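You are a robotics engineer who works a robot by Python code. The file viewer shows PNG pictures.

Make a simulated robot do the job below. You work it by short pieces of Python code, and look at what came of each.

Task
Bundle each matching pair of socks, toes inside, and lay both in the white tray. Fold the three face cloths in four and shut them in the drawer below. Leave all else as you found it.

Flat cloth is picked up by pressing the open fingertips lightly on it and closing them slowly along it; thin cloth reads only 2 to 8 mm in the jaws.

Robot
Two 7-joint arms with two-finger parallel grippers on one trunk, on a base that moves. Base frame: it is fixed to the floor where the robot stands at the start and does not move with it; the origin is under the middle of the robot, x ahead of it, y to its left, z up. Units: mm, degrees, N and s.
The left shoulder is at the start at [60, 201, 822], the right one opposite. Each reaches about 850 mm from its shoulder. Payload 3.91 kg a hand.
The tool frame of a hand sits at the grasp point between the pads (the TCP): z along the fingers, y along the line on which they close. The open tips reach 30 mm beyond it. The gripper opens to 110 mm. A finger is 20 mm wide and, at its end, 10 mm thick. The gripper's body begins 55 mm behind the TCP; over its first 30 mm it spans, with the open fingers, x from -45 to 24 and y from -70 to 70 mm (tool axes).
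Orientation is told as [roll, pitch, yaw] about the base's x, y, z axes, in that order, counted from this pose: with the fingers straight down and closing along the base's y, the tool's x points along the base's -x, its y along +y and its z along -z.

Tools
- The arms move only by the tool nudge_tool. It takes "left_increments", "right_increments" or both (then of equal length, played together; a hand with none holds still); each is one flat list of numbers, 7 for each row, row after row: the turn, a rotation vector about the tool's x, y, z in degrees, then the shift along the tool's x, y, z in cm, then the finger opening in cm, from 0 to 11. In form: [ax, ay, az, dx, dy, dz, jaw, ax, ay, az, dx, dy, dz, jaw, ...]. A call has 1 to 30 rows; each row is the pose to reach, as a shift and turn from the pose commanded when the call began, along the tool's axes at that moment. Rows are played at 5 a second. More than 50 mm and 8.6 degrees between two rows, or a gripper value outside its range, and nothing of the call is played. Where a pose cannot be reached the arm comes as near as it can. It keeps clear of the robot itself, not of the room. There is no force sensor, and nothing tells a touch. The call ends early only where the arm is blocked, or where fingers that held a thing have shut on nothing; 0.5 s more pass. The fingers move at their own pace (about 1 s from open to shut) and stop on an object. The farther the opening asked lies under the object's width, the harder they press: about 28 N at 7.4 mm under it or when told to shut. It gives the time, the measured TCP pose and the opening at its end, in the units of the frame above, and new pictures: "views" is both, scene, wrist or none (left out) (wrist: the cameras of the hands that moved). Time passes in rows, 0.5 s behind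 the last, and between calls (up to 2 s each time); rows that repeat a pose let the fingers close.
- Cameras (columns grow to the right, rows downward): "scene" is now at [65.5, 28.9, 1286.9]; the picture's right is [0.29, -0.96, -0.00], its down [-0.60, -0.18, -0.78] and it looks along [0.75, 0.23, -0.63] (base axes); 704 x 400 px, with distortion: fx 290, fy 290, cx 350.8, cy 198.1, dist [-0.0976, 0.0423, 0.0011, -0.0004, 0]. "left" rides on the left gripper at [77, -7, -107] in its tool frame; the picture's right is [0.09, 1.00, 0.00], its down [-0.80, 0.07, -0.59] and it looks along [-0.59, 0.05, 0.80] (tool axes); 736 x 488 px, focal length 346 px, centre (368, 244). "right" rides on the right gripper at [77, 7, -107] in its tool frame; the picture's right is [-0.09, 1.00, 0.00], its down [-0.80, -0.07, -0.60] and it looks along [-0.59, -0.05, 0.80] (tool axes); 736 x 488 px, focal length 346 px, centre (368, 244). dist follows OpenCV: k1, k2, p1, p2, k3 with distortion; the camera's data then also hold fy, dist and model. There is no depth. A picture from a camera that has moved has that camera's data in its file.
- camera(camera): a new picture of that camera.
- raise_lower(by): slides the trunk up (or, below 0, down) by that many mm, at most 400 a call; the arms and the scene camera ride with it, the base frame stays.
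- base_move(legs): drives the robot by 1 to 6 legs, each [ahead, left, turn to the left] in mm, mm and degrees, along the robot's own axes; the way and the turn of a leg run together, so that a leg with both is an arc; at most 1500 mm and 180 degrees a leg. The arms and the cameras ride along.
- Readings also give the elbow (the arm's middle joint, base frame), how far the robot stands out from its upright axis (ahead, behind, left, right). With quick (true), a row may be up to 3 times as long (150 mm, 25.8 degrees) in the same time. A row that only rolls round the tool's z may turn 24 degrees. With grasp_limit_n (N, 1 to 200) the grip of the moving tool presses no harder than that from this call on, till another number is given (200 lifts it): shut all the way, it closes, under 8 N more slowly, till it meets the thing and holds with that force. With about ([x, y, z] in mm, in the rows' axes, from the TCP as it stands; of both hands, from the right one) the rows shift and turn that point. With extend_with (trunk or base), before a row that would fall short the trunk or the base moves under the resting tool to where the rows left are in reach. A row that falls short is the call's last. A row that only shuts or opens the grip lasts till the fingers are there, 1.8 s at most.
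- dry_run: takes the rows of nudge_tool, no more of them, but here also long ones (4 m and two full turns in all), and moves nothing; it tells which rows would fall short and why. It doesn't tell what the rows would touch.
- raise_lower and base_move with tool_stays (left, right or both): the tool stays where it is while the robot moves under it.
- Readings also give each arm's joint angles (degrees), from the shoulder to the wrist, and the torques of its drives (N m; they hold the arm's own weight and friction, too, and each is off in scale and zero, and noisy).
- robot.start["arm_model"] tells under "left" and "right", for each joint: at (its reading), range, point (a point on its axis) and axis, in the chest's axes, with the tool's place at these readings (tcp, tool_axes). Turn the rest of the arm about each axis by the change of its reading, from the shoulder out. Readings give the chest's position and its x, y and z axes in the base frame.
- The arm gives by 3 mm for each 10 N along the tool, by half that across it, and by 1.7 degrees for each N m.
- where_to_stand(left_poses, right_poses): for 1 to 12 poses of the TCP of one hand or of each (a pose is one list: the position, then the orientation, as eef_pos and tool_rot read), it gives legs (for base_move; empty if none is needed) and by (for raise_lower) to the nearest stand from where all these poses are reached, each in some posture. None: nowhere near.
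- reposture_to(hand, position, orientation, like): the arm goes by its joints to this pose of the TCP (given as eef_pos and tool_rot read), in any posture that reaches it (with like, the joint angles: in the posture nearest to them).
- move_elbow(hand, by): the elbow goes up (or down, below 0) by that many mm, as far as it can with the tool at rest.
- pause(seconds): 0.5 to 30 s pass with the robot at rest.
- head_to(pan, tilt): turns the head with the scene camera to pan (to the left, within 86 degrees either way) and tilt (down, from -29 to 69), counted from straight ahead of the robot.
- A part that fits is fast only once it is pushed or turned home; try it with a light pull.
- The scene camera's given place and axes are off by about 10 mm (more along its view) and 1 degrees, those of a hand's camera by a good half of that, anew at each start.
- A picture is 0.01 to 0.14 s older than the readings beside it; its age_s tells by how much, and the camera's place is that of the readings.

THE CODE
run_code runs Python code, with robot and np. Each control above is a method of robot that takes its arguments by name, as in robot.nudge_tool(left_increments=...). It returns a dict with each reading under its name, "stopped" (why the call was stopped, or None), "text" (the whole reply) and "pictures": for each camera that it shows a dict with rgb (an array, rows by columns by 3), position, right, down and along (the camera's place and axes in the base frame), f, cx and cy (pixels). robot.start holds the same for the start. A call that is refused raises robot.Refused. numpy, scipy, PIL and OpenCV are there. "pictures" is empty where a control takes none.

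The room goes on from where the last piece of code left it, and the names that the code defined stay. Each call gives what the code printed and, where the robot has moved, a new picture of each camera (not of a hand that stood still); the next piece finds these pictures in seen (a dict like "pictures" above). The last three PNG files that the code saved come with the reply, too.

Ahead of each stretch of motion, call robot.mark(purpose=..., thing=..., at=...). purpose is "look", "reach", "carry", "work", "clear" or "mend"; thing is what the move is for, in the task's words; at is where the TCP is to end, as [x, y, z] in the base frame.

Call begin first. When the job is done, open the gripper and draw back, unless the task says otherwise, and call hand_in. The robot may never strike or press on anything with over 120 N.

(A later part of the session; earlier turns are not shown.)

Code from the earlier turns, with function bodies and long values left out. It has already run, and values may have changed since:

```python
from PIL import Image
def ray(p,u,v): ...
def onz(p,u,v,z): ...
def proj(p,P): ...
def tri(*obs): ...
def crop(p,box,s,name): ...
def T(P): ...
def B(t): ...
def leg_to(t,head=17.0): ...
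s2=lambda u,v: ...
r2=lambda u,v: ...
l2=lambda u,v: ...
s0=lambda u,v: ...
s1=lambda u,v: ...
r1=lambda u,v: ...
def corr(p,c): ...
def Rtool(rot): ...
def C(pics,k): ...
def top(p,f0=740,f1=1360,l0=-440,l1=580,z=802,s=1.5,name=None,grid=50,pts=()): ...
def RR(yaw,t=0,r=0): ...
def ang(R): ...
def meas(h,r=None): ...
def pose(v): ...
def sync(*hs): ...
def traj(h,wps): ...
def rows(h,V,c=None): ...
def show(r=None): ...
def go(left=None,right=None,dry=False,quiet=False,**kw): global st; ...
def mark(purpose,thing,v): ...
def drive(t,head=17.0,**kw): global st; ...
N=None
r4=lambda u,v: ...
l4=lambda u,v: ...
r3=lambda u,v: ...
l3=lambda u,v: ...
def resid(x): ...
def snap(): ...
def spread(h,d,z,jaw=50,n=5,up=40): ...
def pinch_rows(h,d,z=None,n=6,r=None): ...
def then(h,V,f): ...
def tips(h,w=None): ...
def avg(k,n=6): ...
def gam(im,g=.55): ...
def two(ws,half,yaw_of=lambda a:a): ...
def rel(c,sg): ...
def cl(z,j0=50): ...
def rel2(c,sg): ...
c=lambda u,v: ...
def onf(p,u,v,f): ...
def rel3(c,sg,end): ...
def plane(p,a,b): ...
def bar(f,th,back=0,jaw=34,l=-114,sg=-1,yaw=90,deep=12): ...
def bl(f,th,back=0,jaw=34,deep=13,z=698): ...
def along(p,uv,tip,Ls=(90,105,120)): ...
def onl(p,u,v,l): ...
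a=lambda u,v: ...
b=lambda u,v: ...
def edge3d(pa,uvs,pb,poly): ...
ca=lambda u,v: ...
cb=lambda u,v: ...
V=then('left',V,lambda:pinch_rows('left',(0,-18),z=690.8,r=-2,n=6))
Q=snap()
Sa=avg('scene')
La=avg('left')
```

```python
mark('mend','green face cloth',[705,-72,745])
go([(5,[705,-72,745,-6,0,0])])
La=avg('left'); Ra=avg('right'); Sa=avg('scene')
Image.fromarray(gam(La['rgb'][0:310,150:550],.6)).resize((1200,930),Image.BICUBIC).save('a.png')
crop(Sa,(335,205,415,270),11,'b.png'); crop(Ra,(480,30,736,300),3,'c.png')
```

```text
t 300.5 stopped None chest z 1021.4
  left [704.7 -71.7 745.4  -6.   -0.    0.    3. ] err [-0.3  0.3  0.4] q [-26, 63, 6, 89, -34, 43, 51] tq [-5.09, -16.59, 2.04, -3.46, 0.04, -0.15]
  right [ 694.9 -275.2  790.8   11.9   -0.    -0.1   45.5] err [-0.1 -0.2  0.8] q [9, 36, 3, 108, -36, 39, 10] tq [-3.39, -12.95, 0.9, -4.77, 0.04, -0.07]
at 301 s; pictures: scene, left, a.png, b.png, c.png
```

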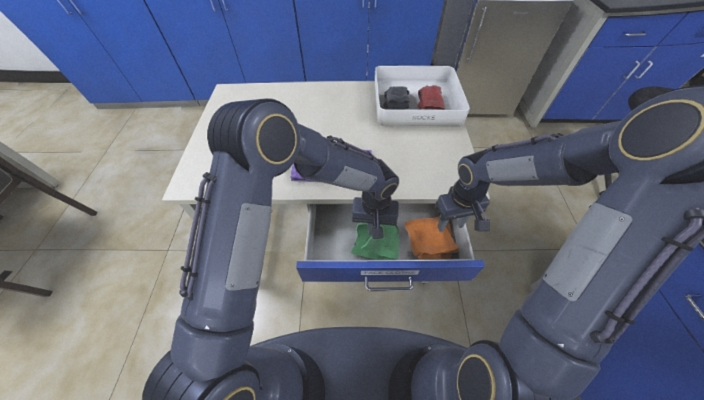

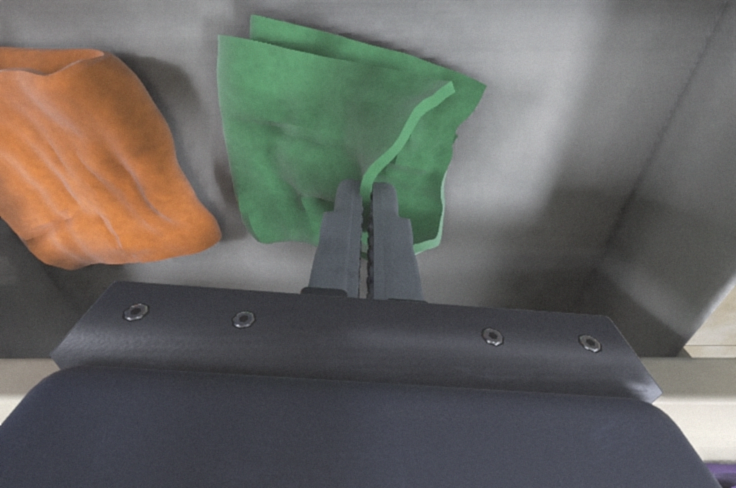

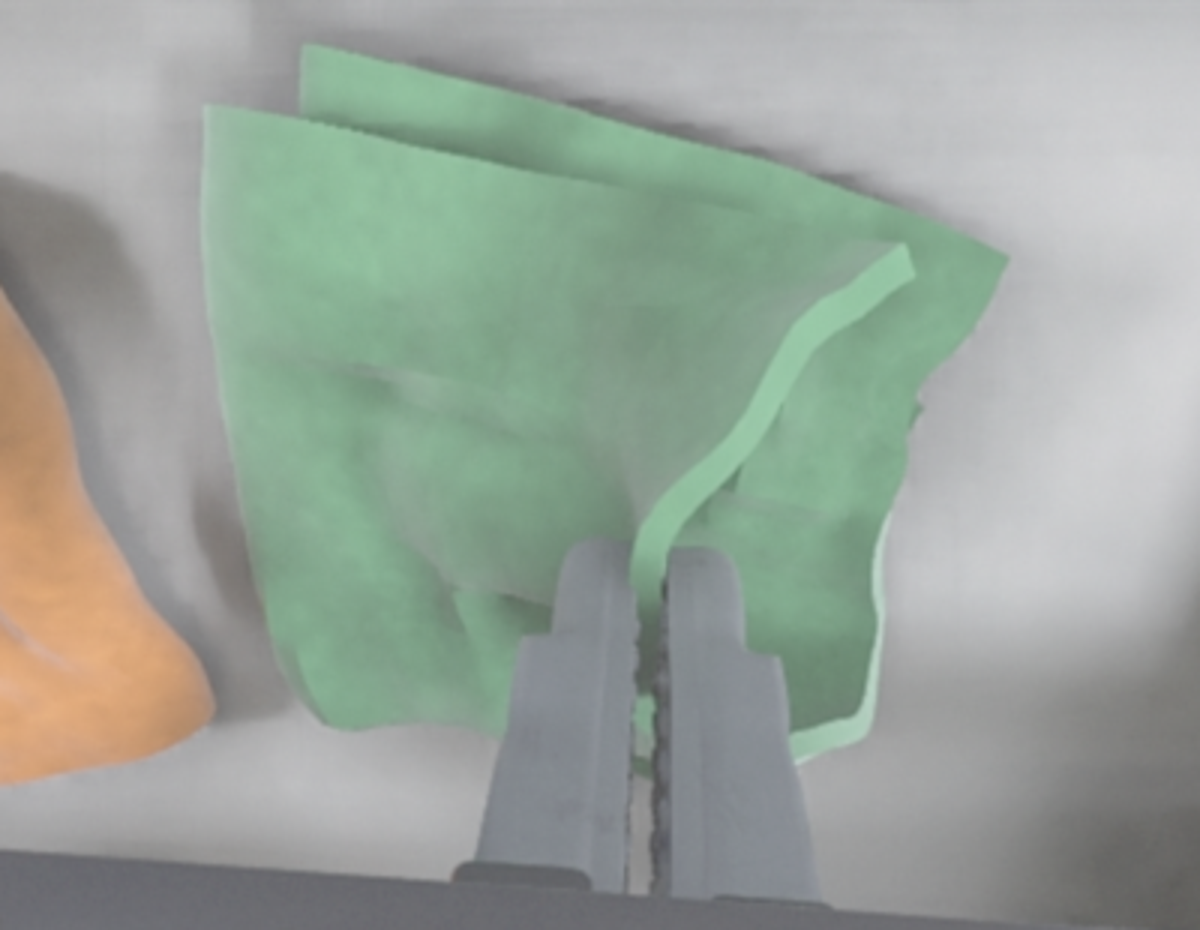

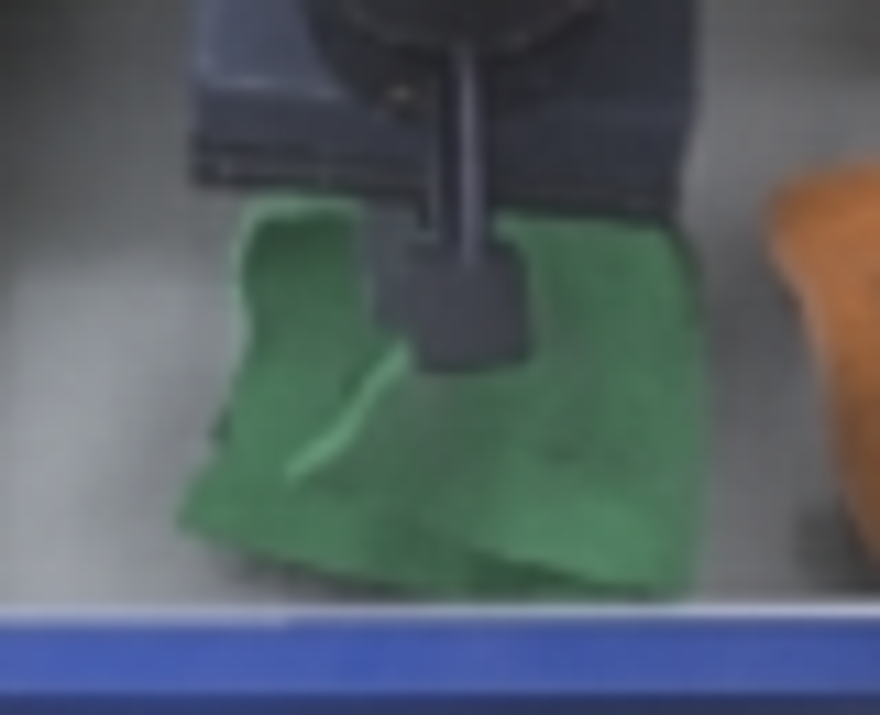

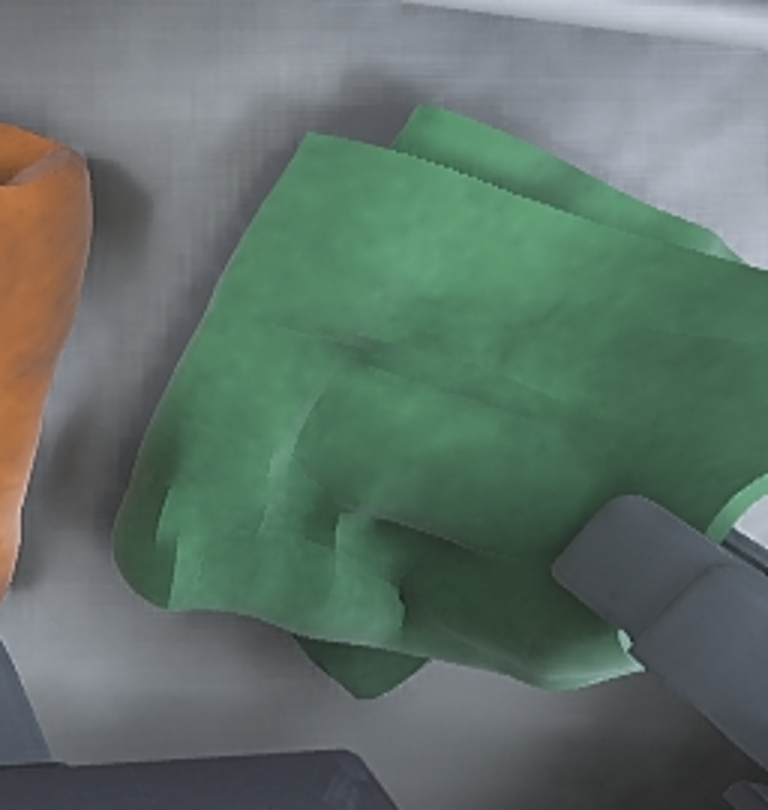

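```python
import inspect
print(meas('left'),meas('right'))
```

```text
[704.7 -71.7 745.4  -6.   -0.    0.    3. ] [ 694.9 -275.2  790.8   11.9   -0.    -0.1   45.5]
at 301 s; pictures: none, as the robot has not moved
```

```python
P=snap()
a=top(P['scene'],590,820,-340,120,z=690,s=2.6,name='a.png',grid=50)
Image.fromarray(P['left']['rgb']).resize((1104,732),Image.BICUBIC).save('b.png')
Image.fromarray(P['right']['rgb']).resize((1104,732),Image.BICUBIC).save('c.png')
```

```text
at 301 s; pictures: a.png, b.png, c.png
```

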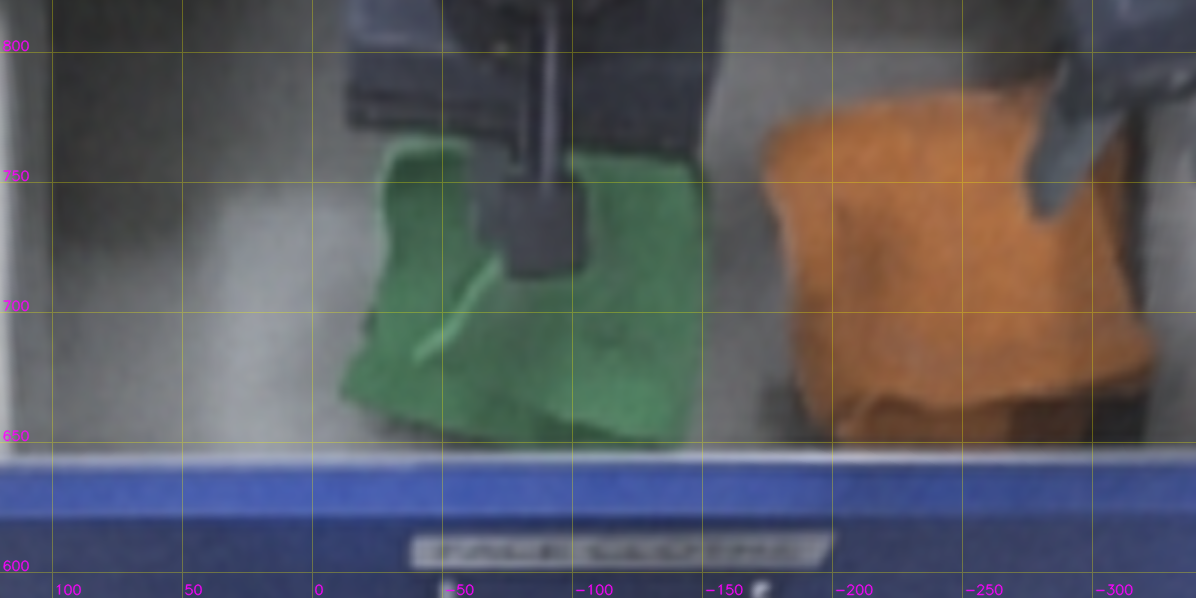

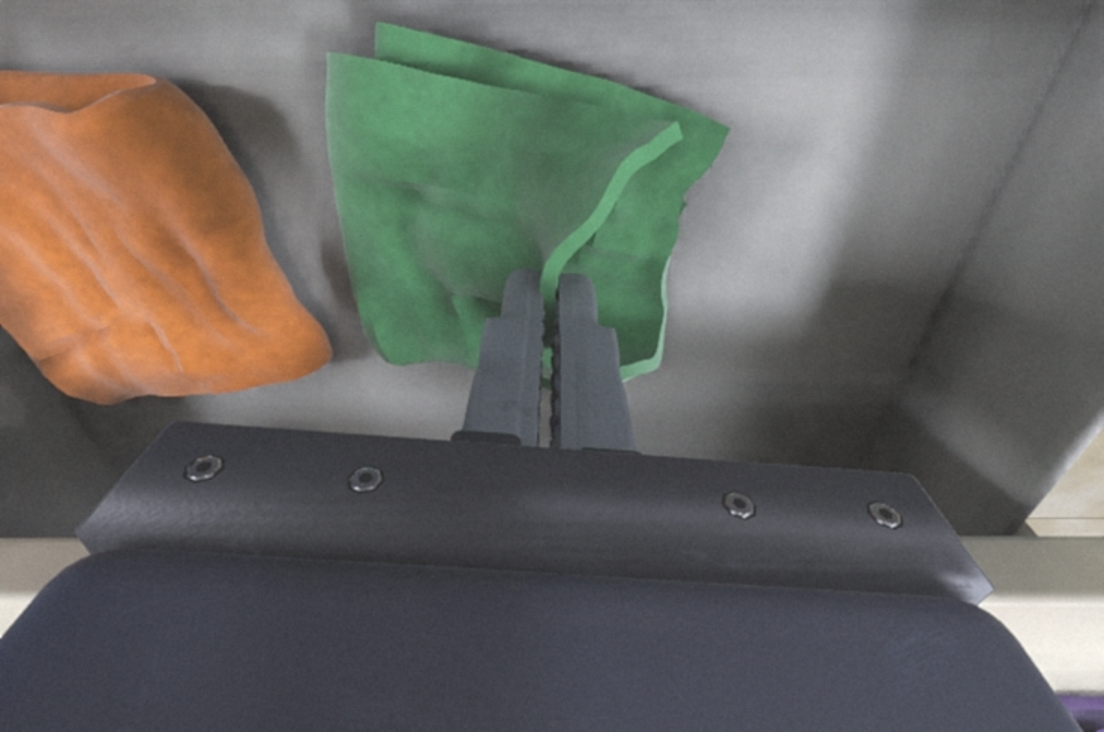

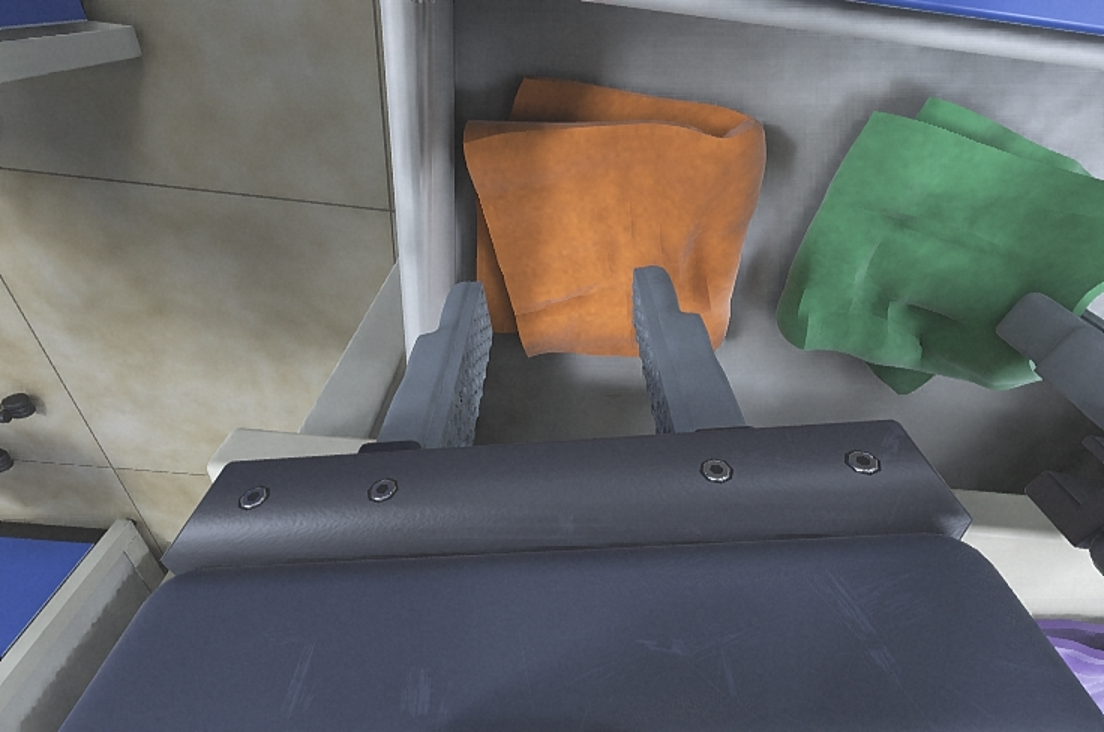

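```python
pl=avg('left');pr=avg('right')
top(pl,600,820,-200,60,z=688,s=4,name='a.png',grid=20)
top(pr,600,820,-200,60,z=688,s=4,name='b.png',grid=20)
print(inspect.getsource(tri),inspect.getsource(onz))
```

```text
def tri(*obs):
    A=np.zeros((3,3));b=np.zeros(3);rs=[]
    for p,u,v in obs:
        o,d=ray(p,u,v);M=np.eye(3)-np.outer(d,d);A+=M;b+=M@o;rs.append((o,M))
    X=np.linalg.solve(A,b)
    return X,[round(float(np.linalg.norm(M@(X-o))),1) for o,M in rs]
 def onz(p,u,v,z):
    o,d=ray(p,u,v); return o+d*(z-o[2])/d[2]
at 301 s; pictures: a.png, b.png
```

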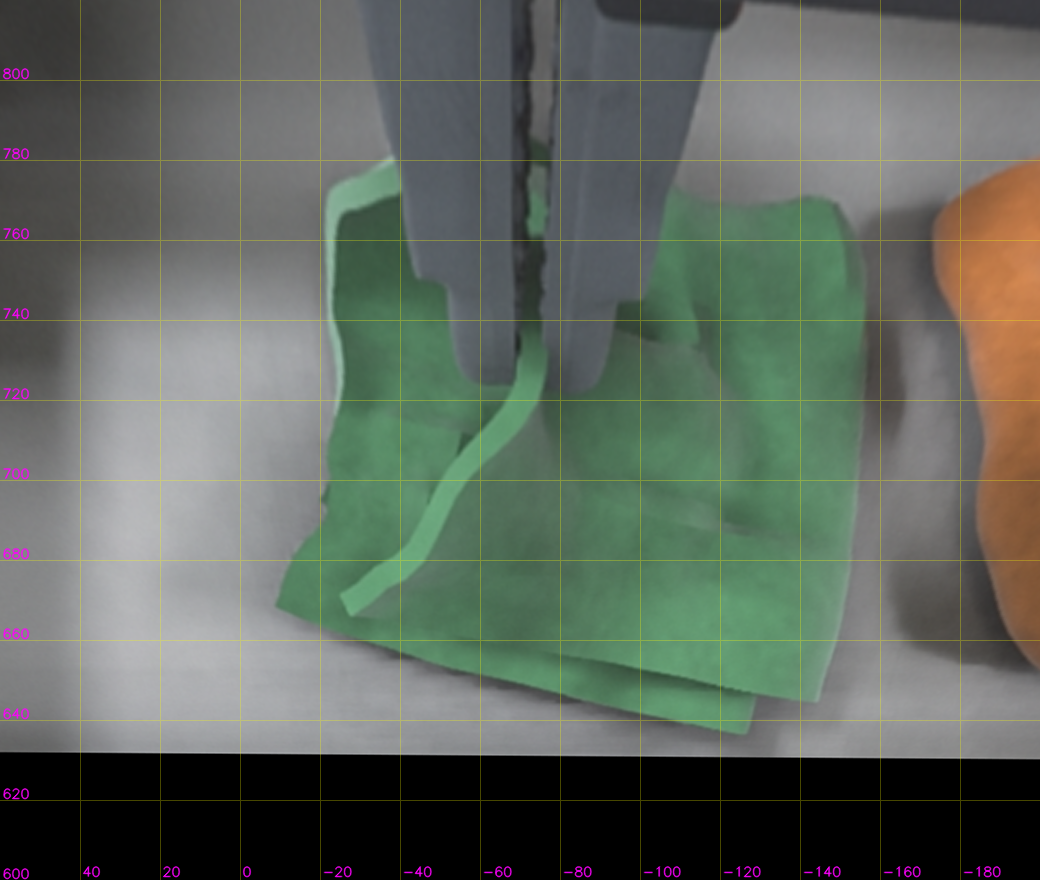

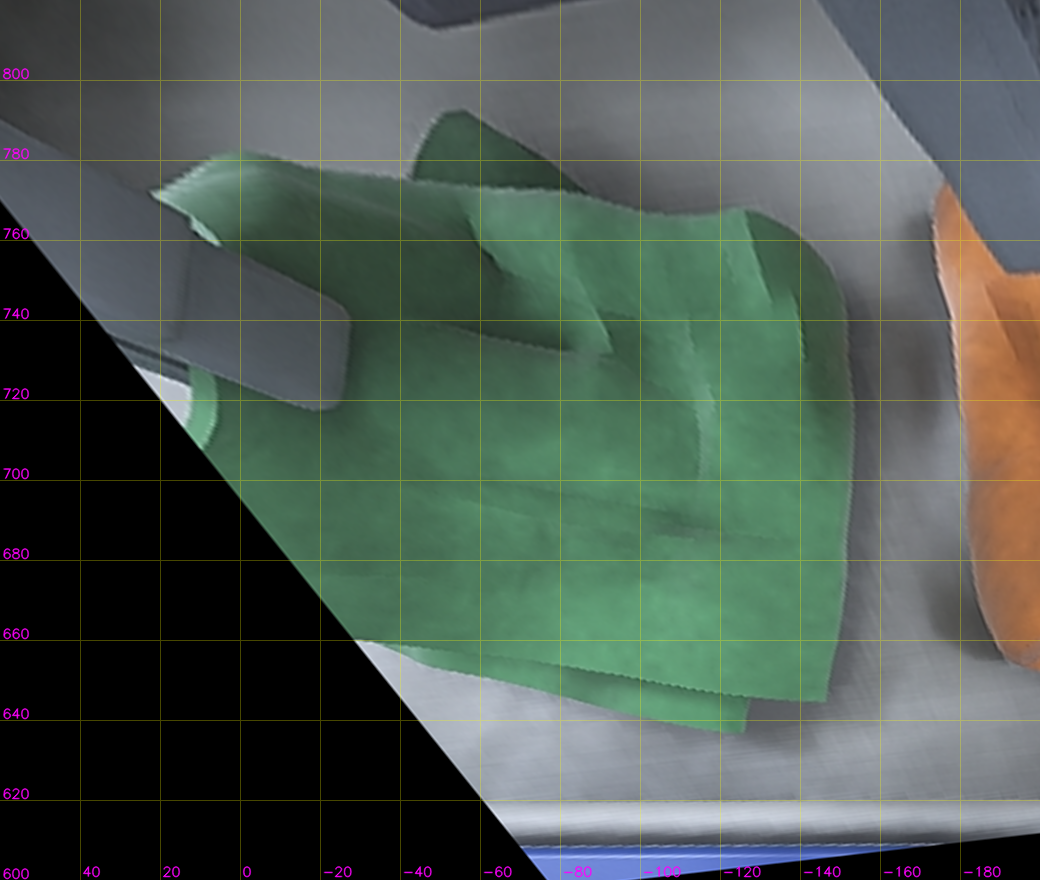

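```python
mark('mend','green face cloth',[721,-38,702])
go(left=[(3,[718,-52,726,-9,0,-8,0]),(3,[721,-38,703,-11,0,-18,0])])
pl=avg('left');pr=avg('right')
top(pl,600,820,-200,60,z=690,s=4,name='a.png',grid=20)
top(pr,600,820,-200,60,z=690,s=4,name='b.png',grid=20)
```

```text
t 302.8 stopped None chest z 1021.4
  left [721.2 -37.8 703.  -11.    0.1 -17.9   3. ] err [ 0.2  0.2 -0. ] q [-2, 66, 16, 92, -33, 31, 28] tq [-5.09, -15.67, 3.25, -2.3, 0.22, -0.26]
  right [ 694.9 -275.   790.8   11.9   -0.    -0.2   45.5] err [-0.1  0.   0.8] q [9, 36, 3, 108, -36, 39, 10] tq [-3.29, -12.88, 0.89, -5.29, 0.03, -0.03]
at 303 s; pictures: scene, left, a.png, b.png
```

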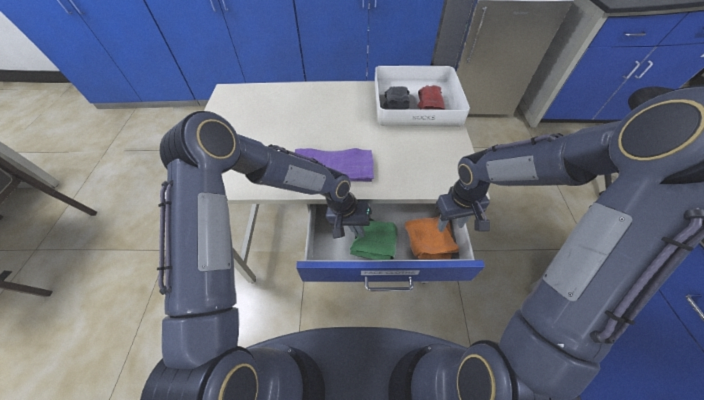

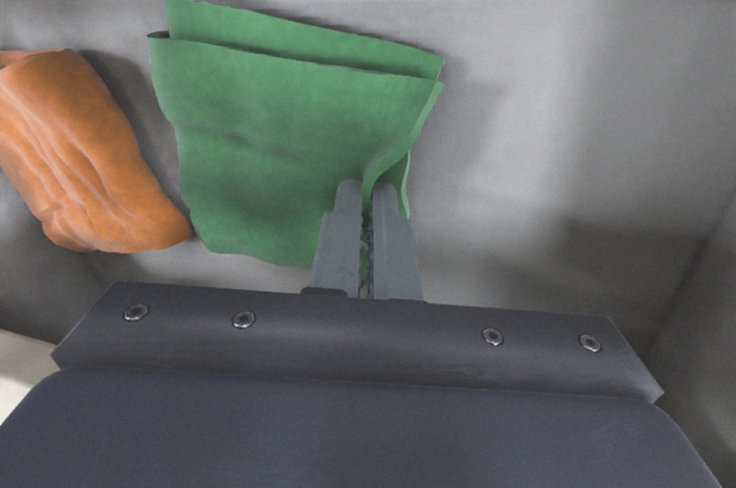

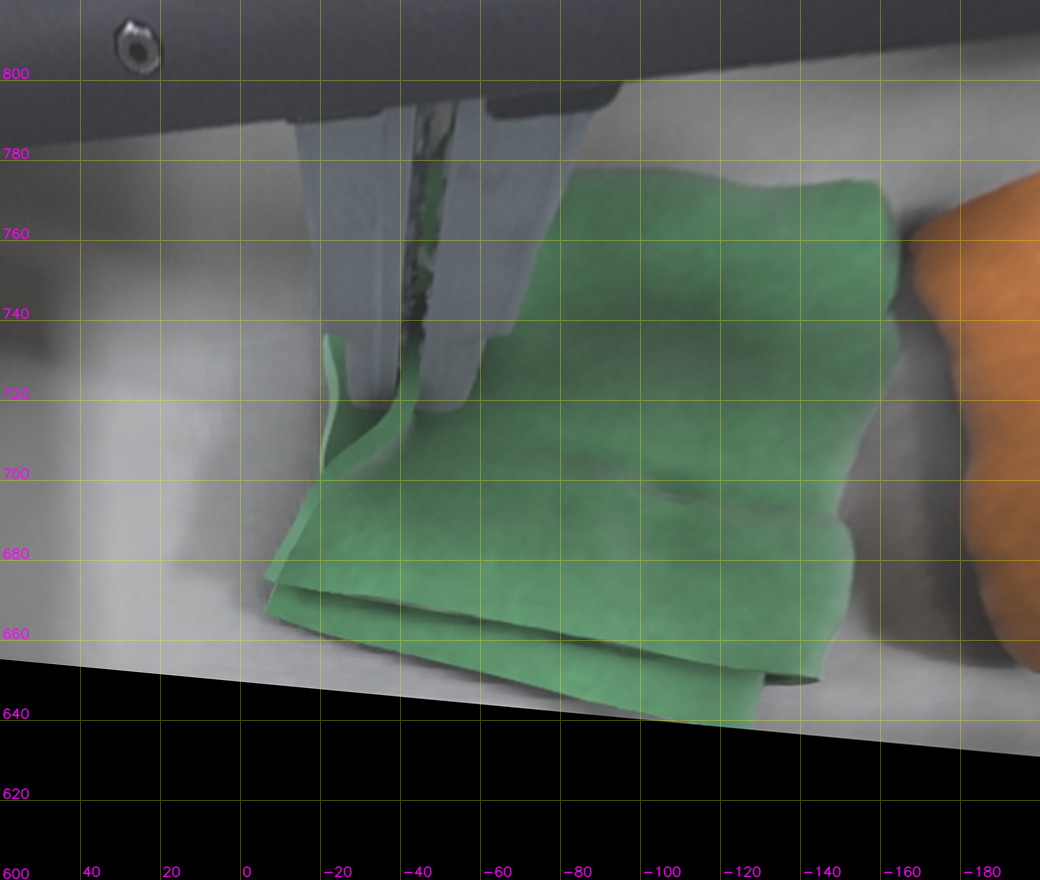

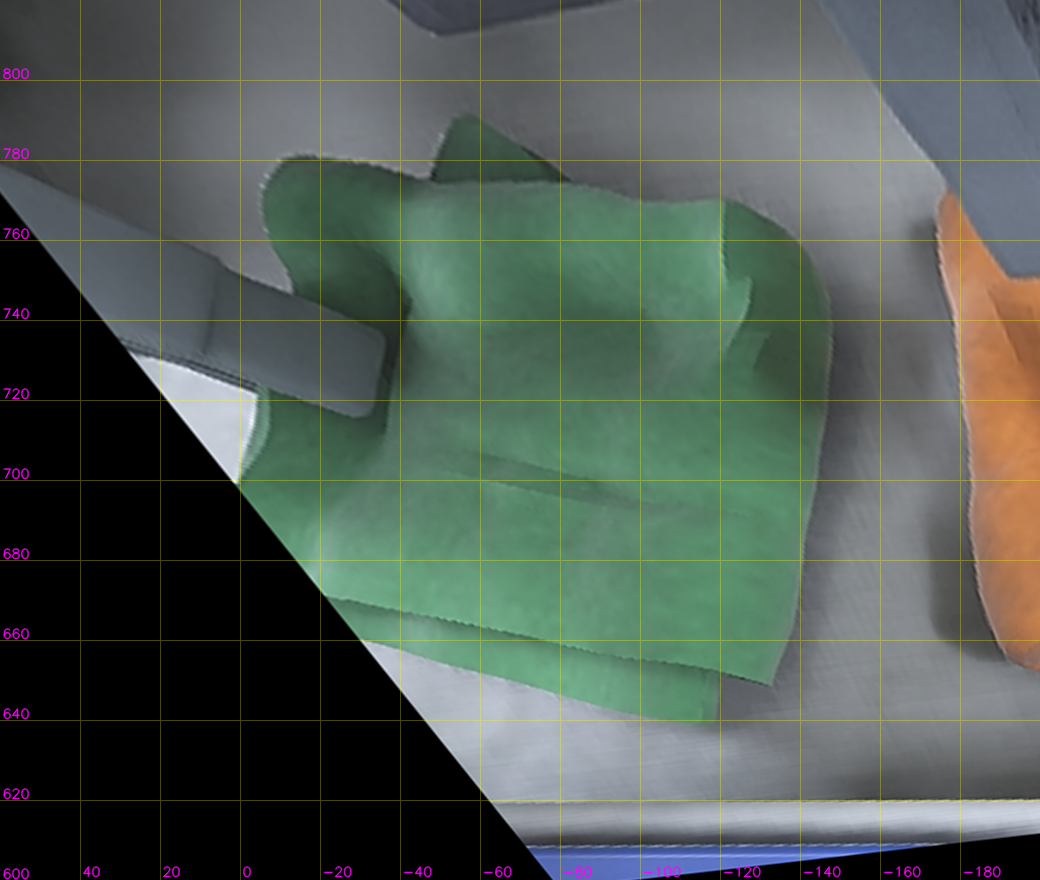

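```python
mark('clear','green face cloth',[705,20,790])
go(left=[(2,[721,-32,705,-11,0,-18,18]),(2,[722,-14,706,-11,0,-18,24]),(2,[720,12,722,-9,0,-14,28]),(4,[705,20,790,-3,0,-4,40])])
pl=avg('left');pr=avg('right')
top(pl,600,820,-200,60,z=690,s=4,name='a.png',grid=20)
top(pr,600,820,-200,60,z=690,s=4,name='b.png',grid=20)
```

```text
t 305.3 stopped None chest z 1021.7
  left [704.4  20.9 789.1  -3.2  -0.1  -3.9  38.6] err [-0.6  0.9 -0.9] q [-12, 49, 9, 101, -34, 41, 43] tq [-3.86, -13.98, 2.85, -3.76, 0.16, -0.04]
  right [ 694.9 -275.   790.8   11.9   -0.1   -0.2   45.5] err [-0.1  0.   0.8] q [9, 36, 3, 108, -36, 39, 10] tq [-3.58, -13.24, 1.17, -4.75, 0.04, -0.1]
at 305 s; pictures: scene, left, a.png, b.png
```

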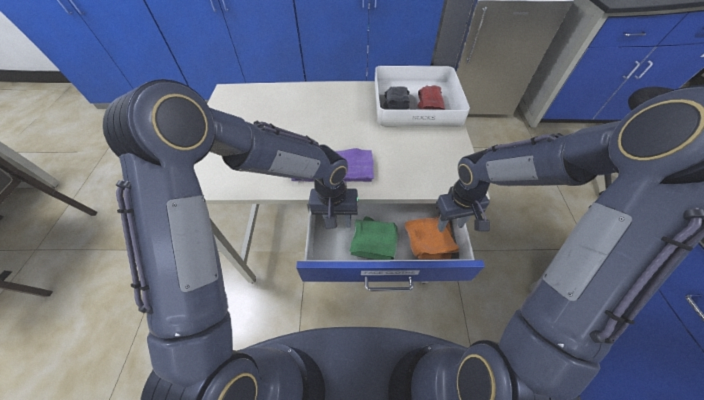

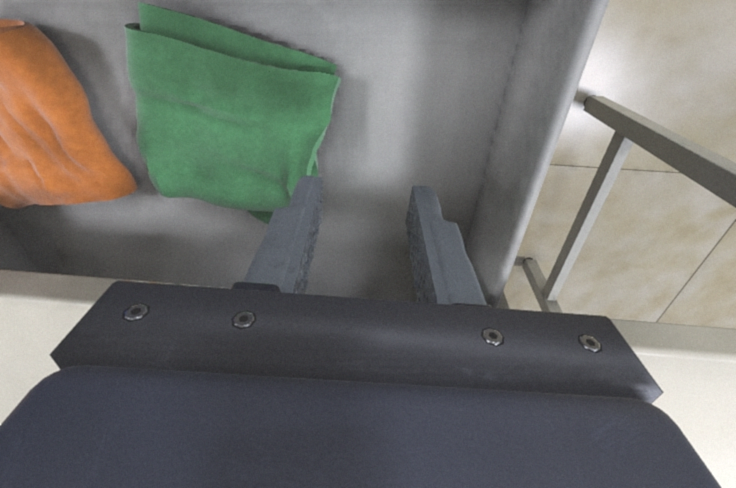

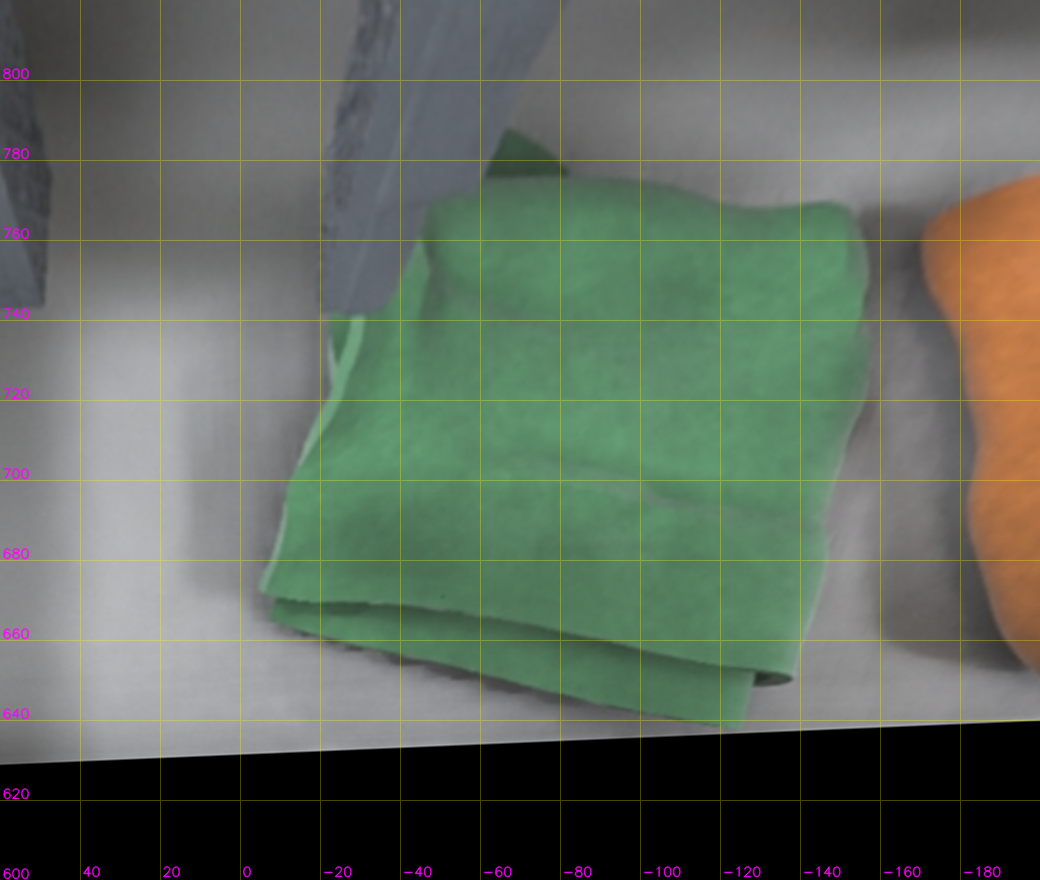

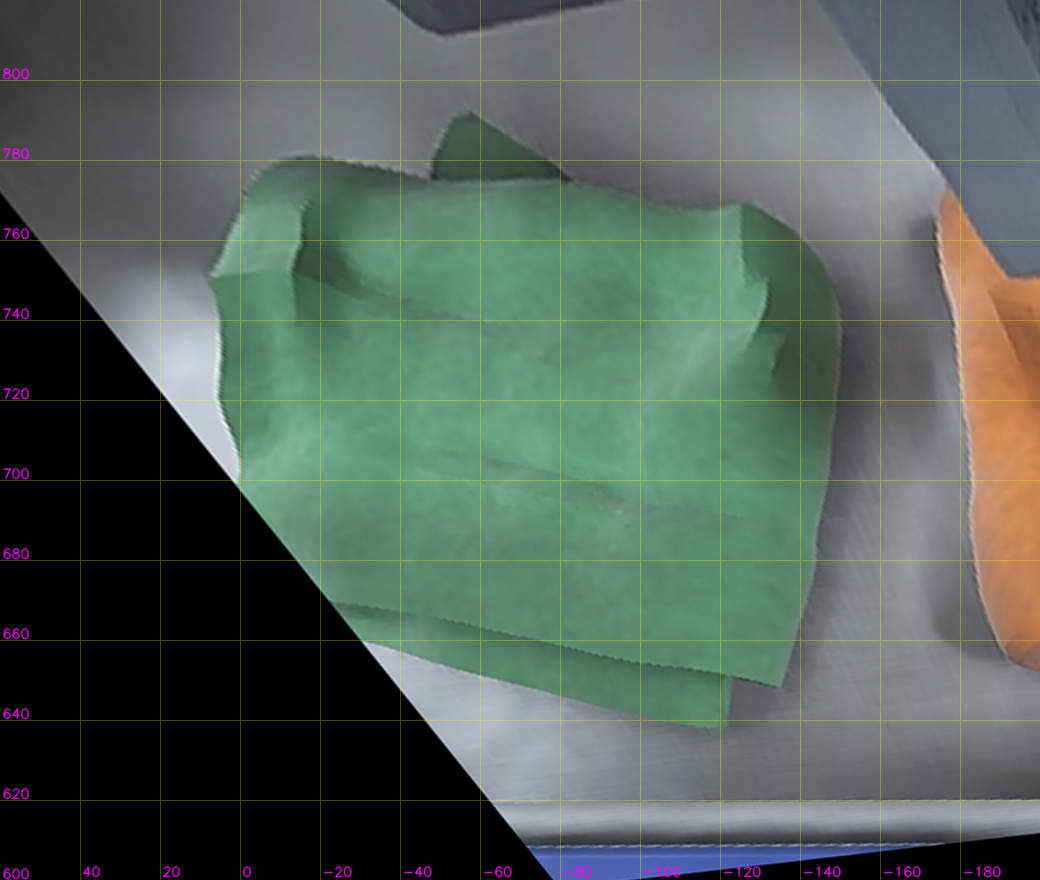

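```python
ps=avg('scene')
crop(ps,(330,200,480,275),7,'a.png')
crop(pr,(480,40,736,300),4,'b.png')
crop(pl,(100,0,380,240),4,'c.png')
print(T(pr['position']),T(pl['position']),T(ps['position']))
```

```text
[ 613.9 -284.8  932.8] [627.9  29.6 928.7] [ 317.   -25.2 1459.1]
at 305 s; pictures: a.png, b.png, c.png
```

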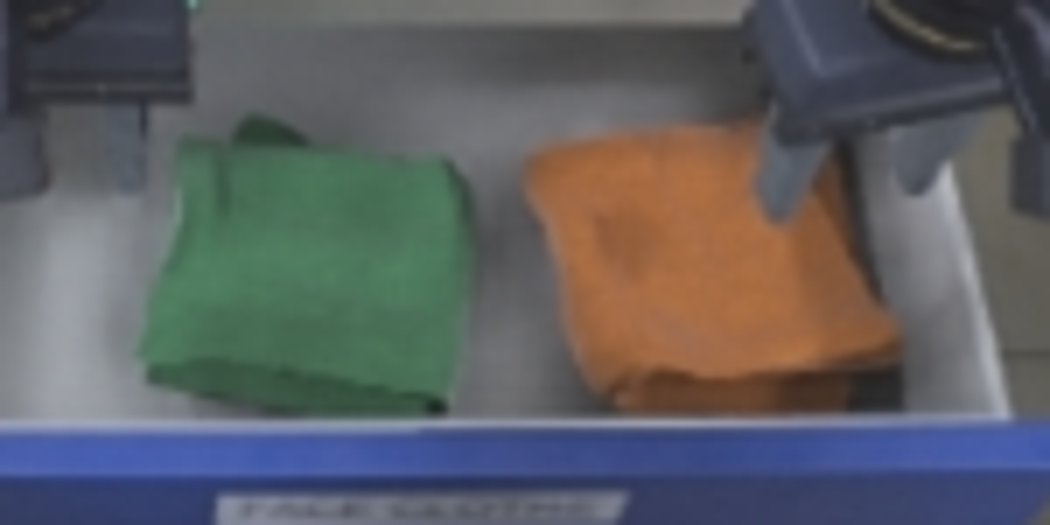

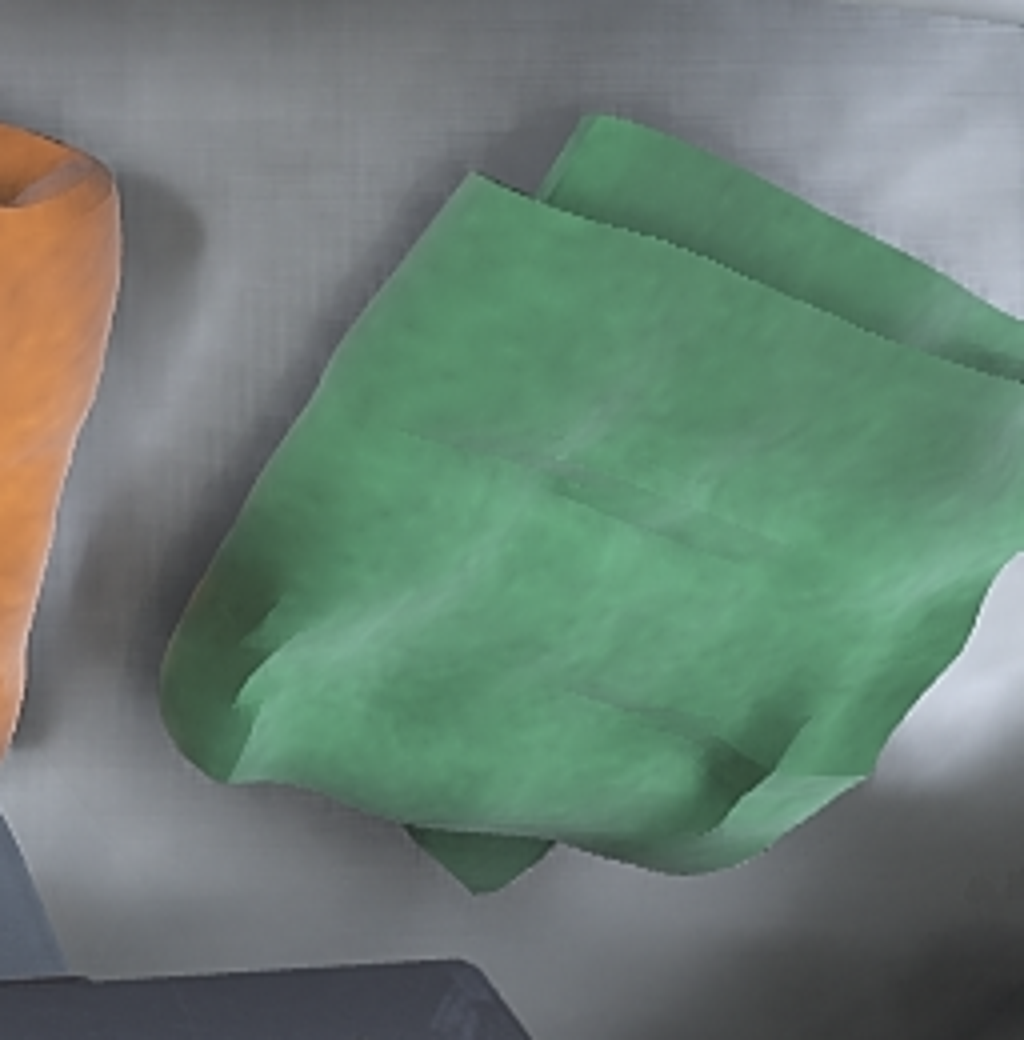

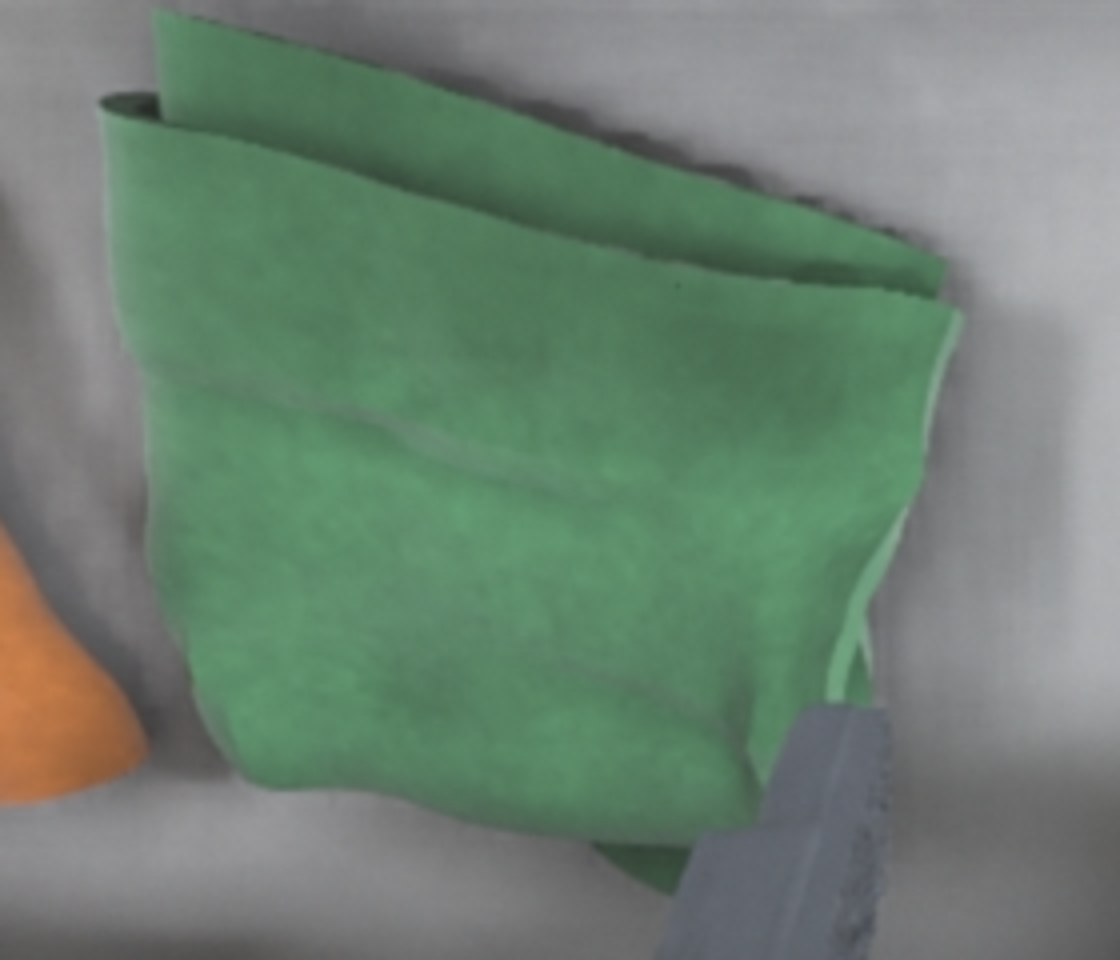

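```python
mark('reach','purple face cloth',[903,130,870])
L=[(3,[722,45,850,0,0,0,44]),(4,[820,100,885,0,0,0,44]),(4,[903,130,868,0,0,0,44])]
Rr=[(11,[705,-250,850,0,0,24,46])]
go(left=L,right=Rr,dry=True)
go(left=L,right=Rr)
pl=avg('left');ps=avg('scene')
top(pl,800,1010,-120,220,z=807,s=3.4,name='a.png',grid=20)
top(ps,800,1010,-120,220,z=807,s=3.4,name='b.png',grid=20)
```

```text
left 11 rows, max step [34.1  2.4]
right 11 rows, max step [8.1 3.6]
every row is in reach
t 308.6 stopped None chest z 1021.6
  left [903.  129.8 868.   -0.1   0.1  -0.1  43.6] err [-0.  -0.2  0. ] q [-3, 61, 10, 48, -29, 76, 17] tq [-6.63, -18.43, 1.92, -6.0, 0.1, 0.04]
  right [ 704.6 -250.2  850.4    0.    -0.1   24.    45.5] err [-0.4 -0.2  0.4] q [28, 31, 18, 102, -7, 49, -7] tq [-3.47, -13.47, 1.92, -5.43, 0.43, -0.01]
at 309 s; pictures: scene, right, left, a.png, b.png
```

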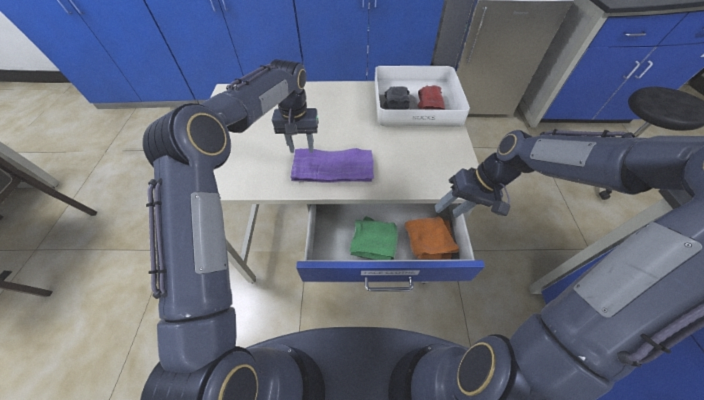

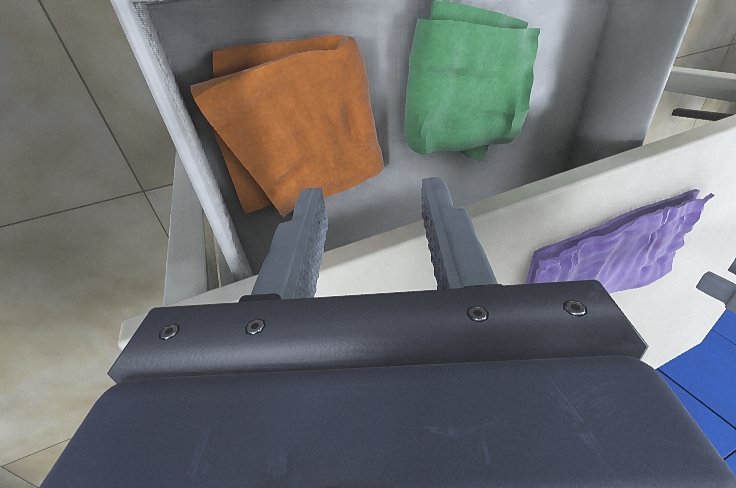

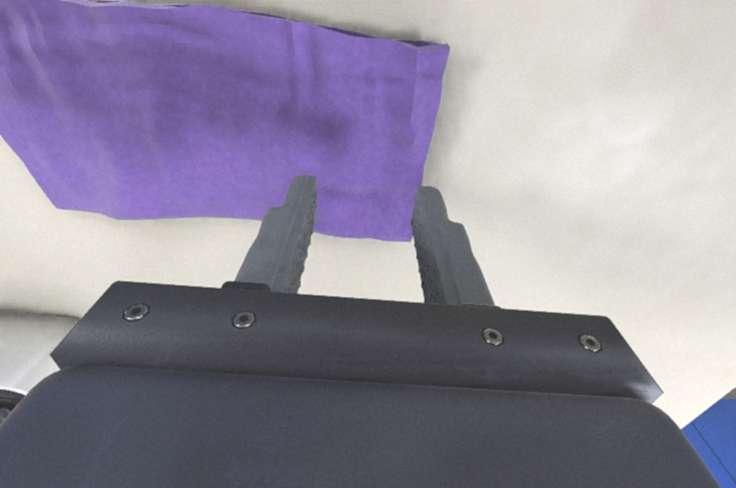

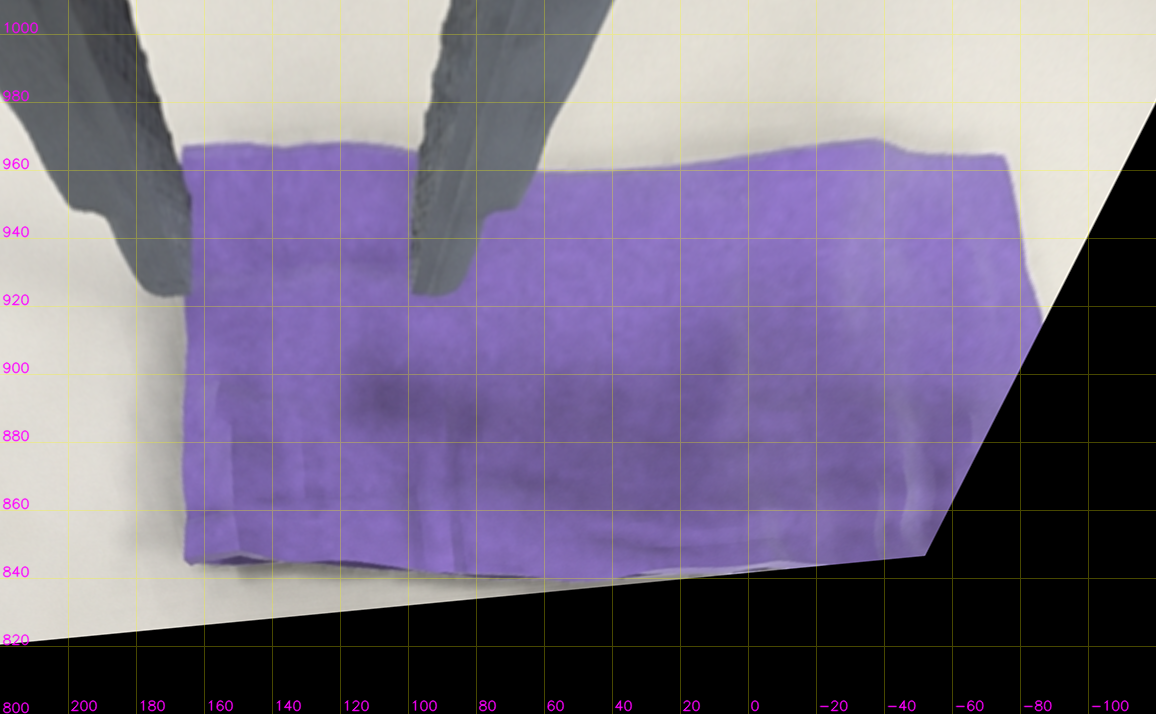

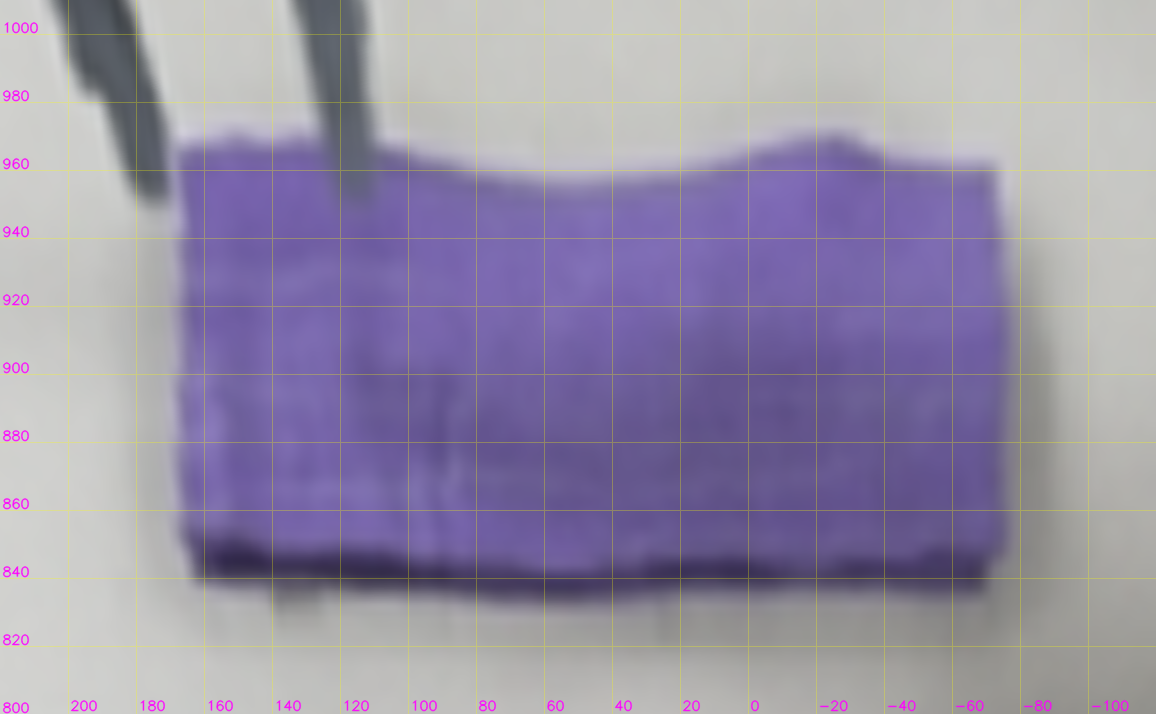

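```python
pr=avg('right',10)
crop(pr,(510,170,736,310),5,'a.png')
crop(pl,(250,0,500,260),4,'b.png')
crop(ps,(275,135,390,195),9,'c.png')
```

```text
at 309 s; pictures: a.png, b.png, c.png
```

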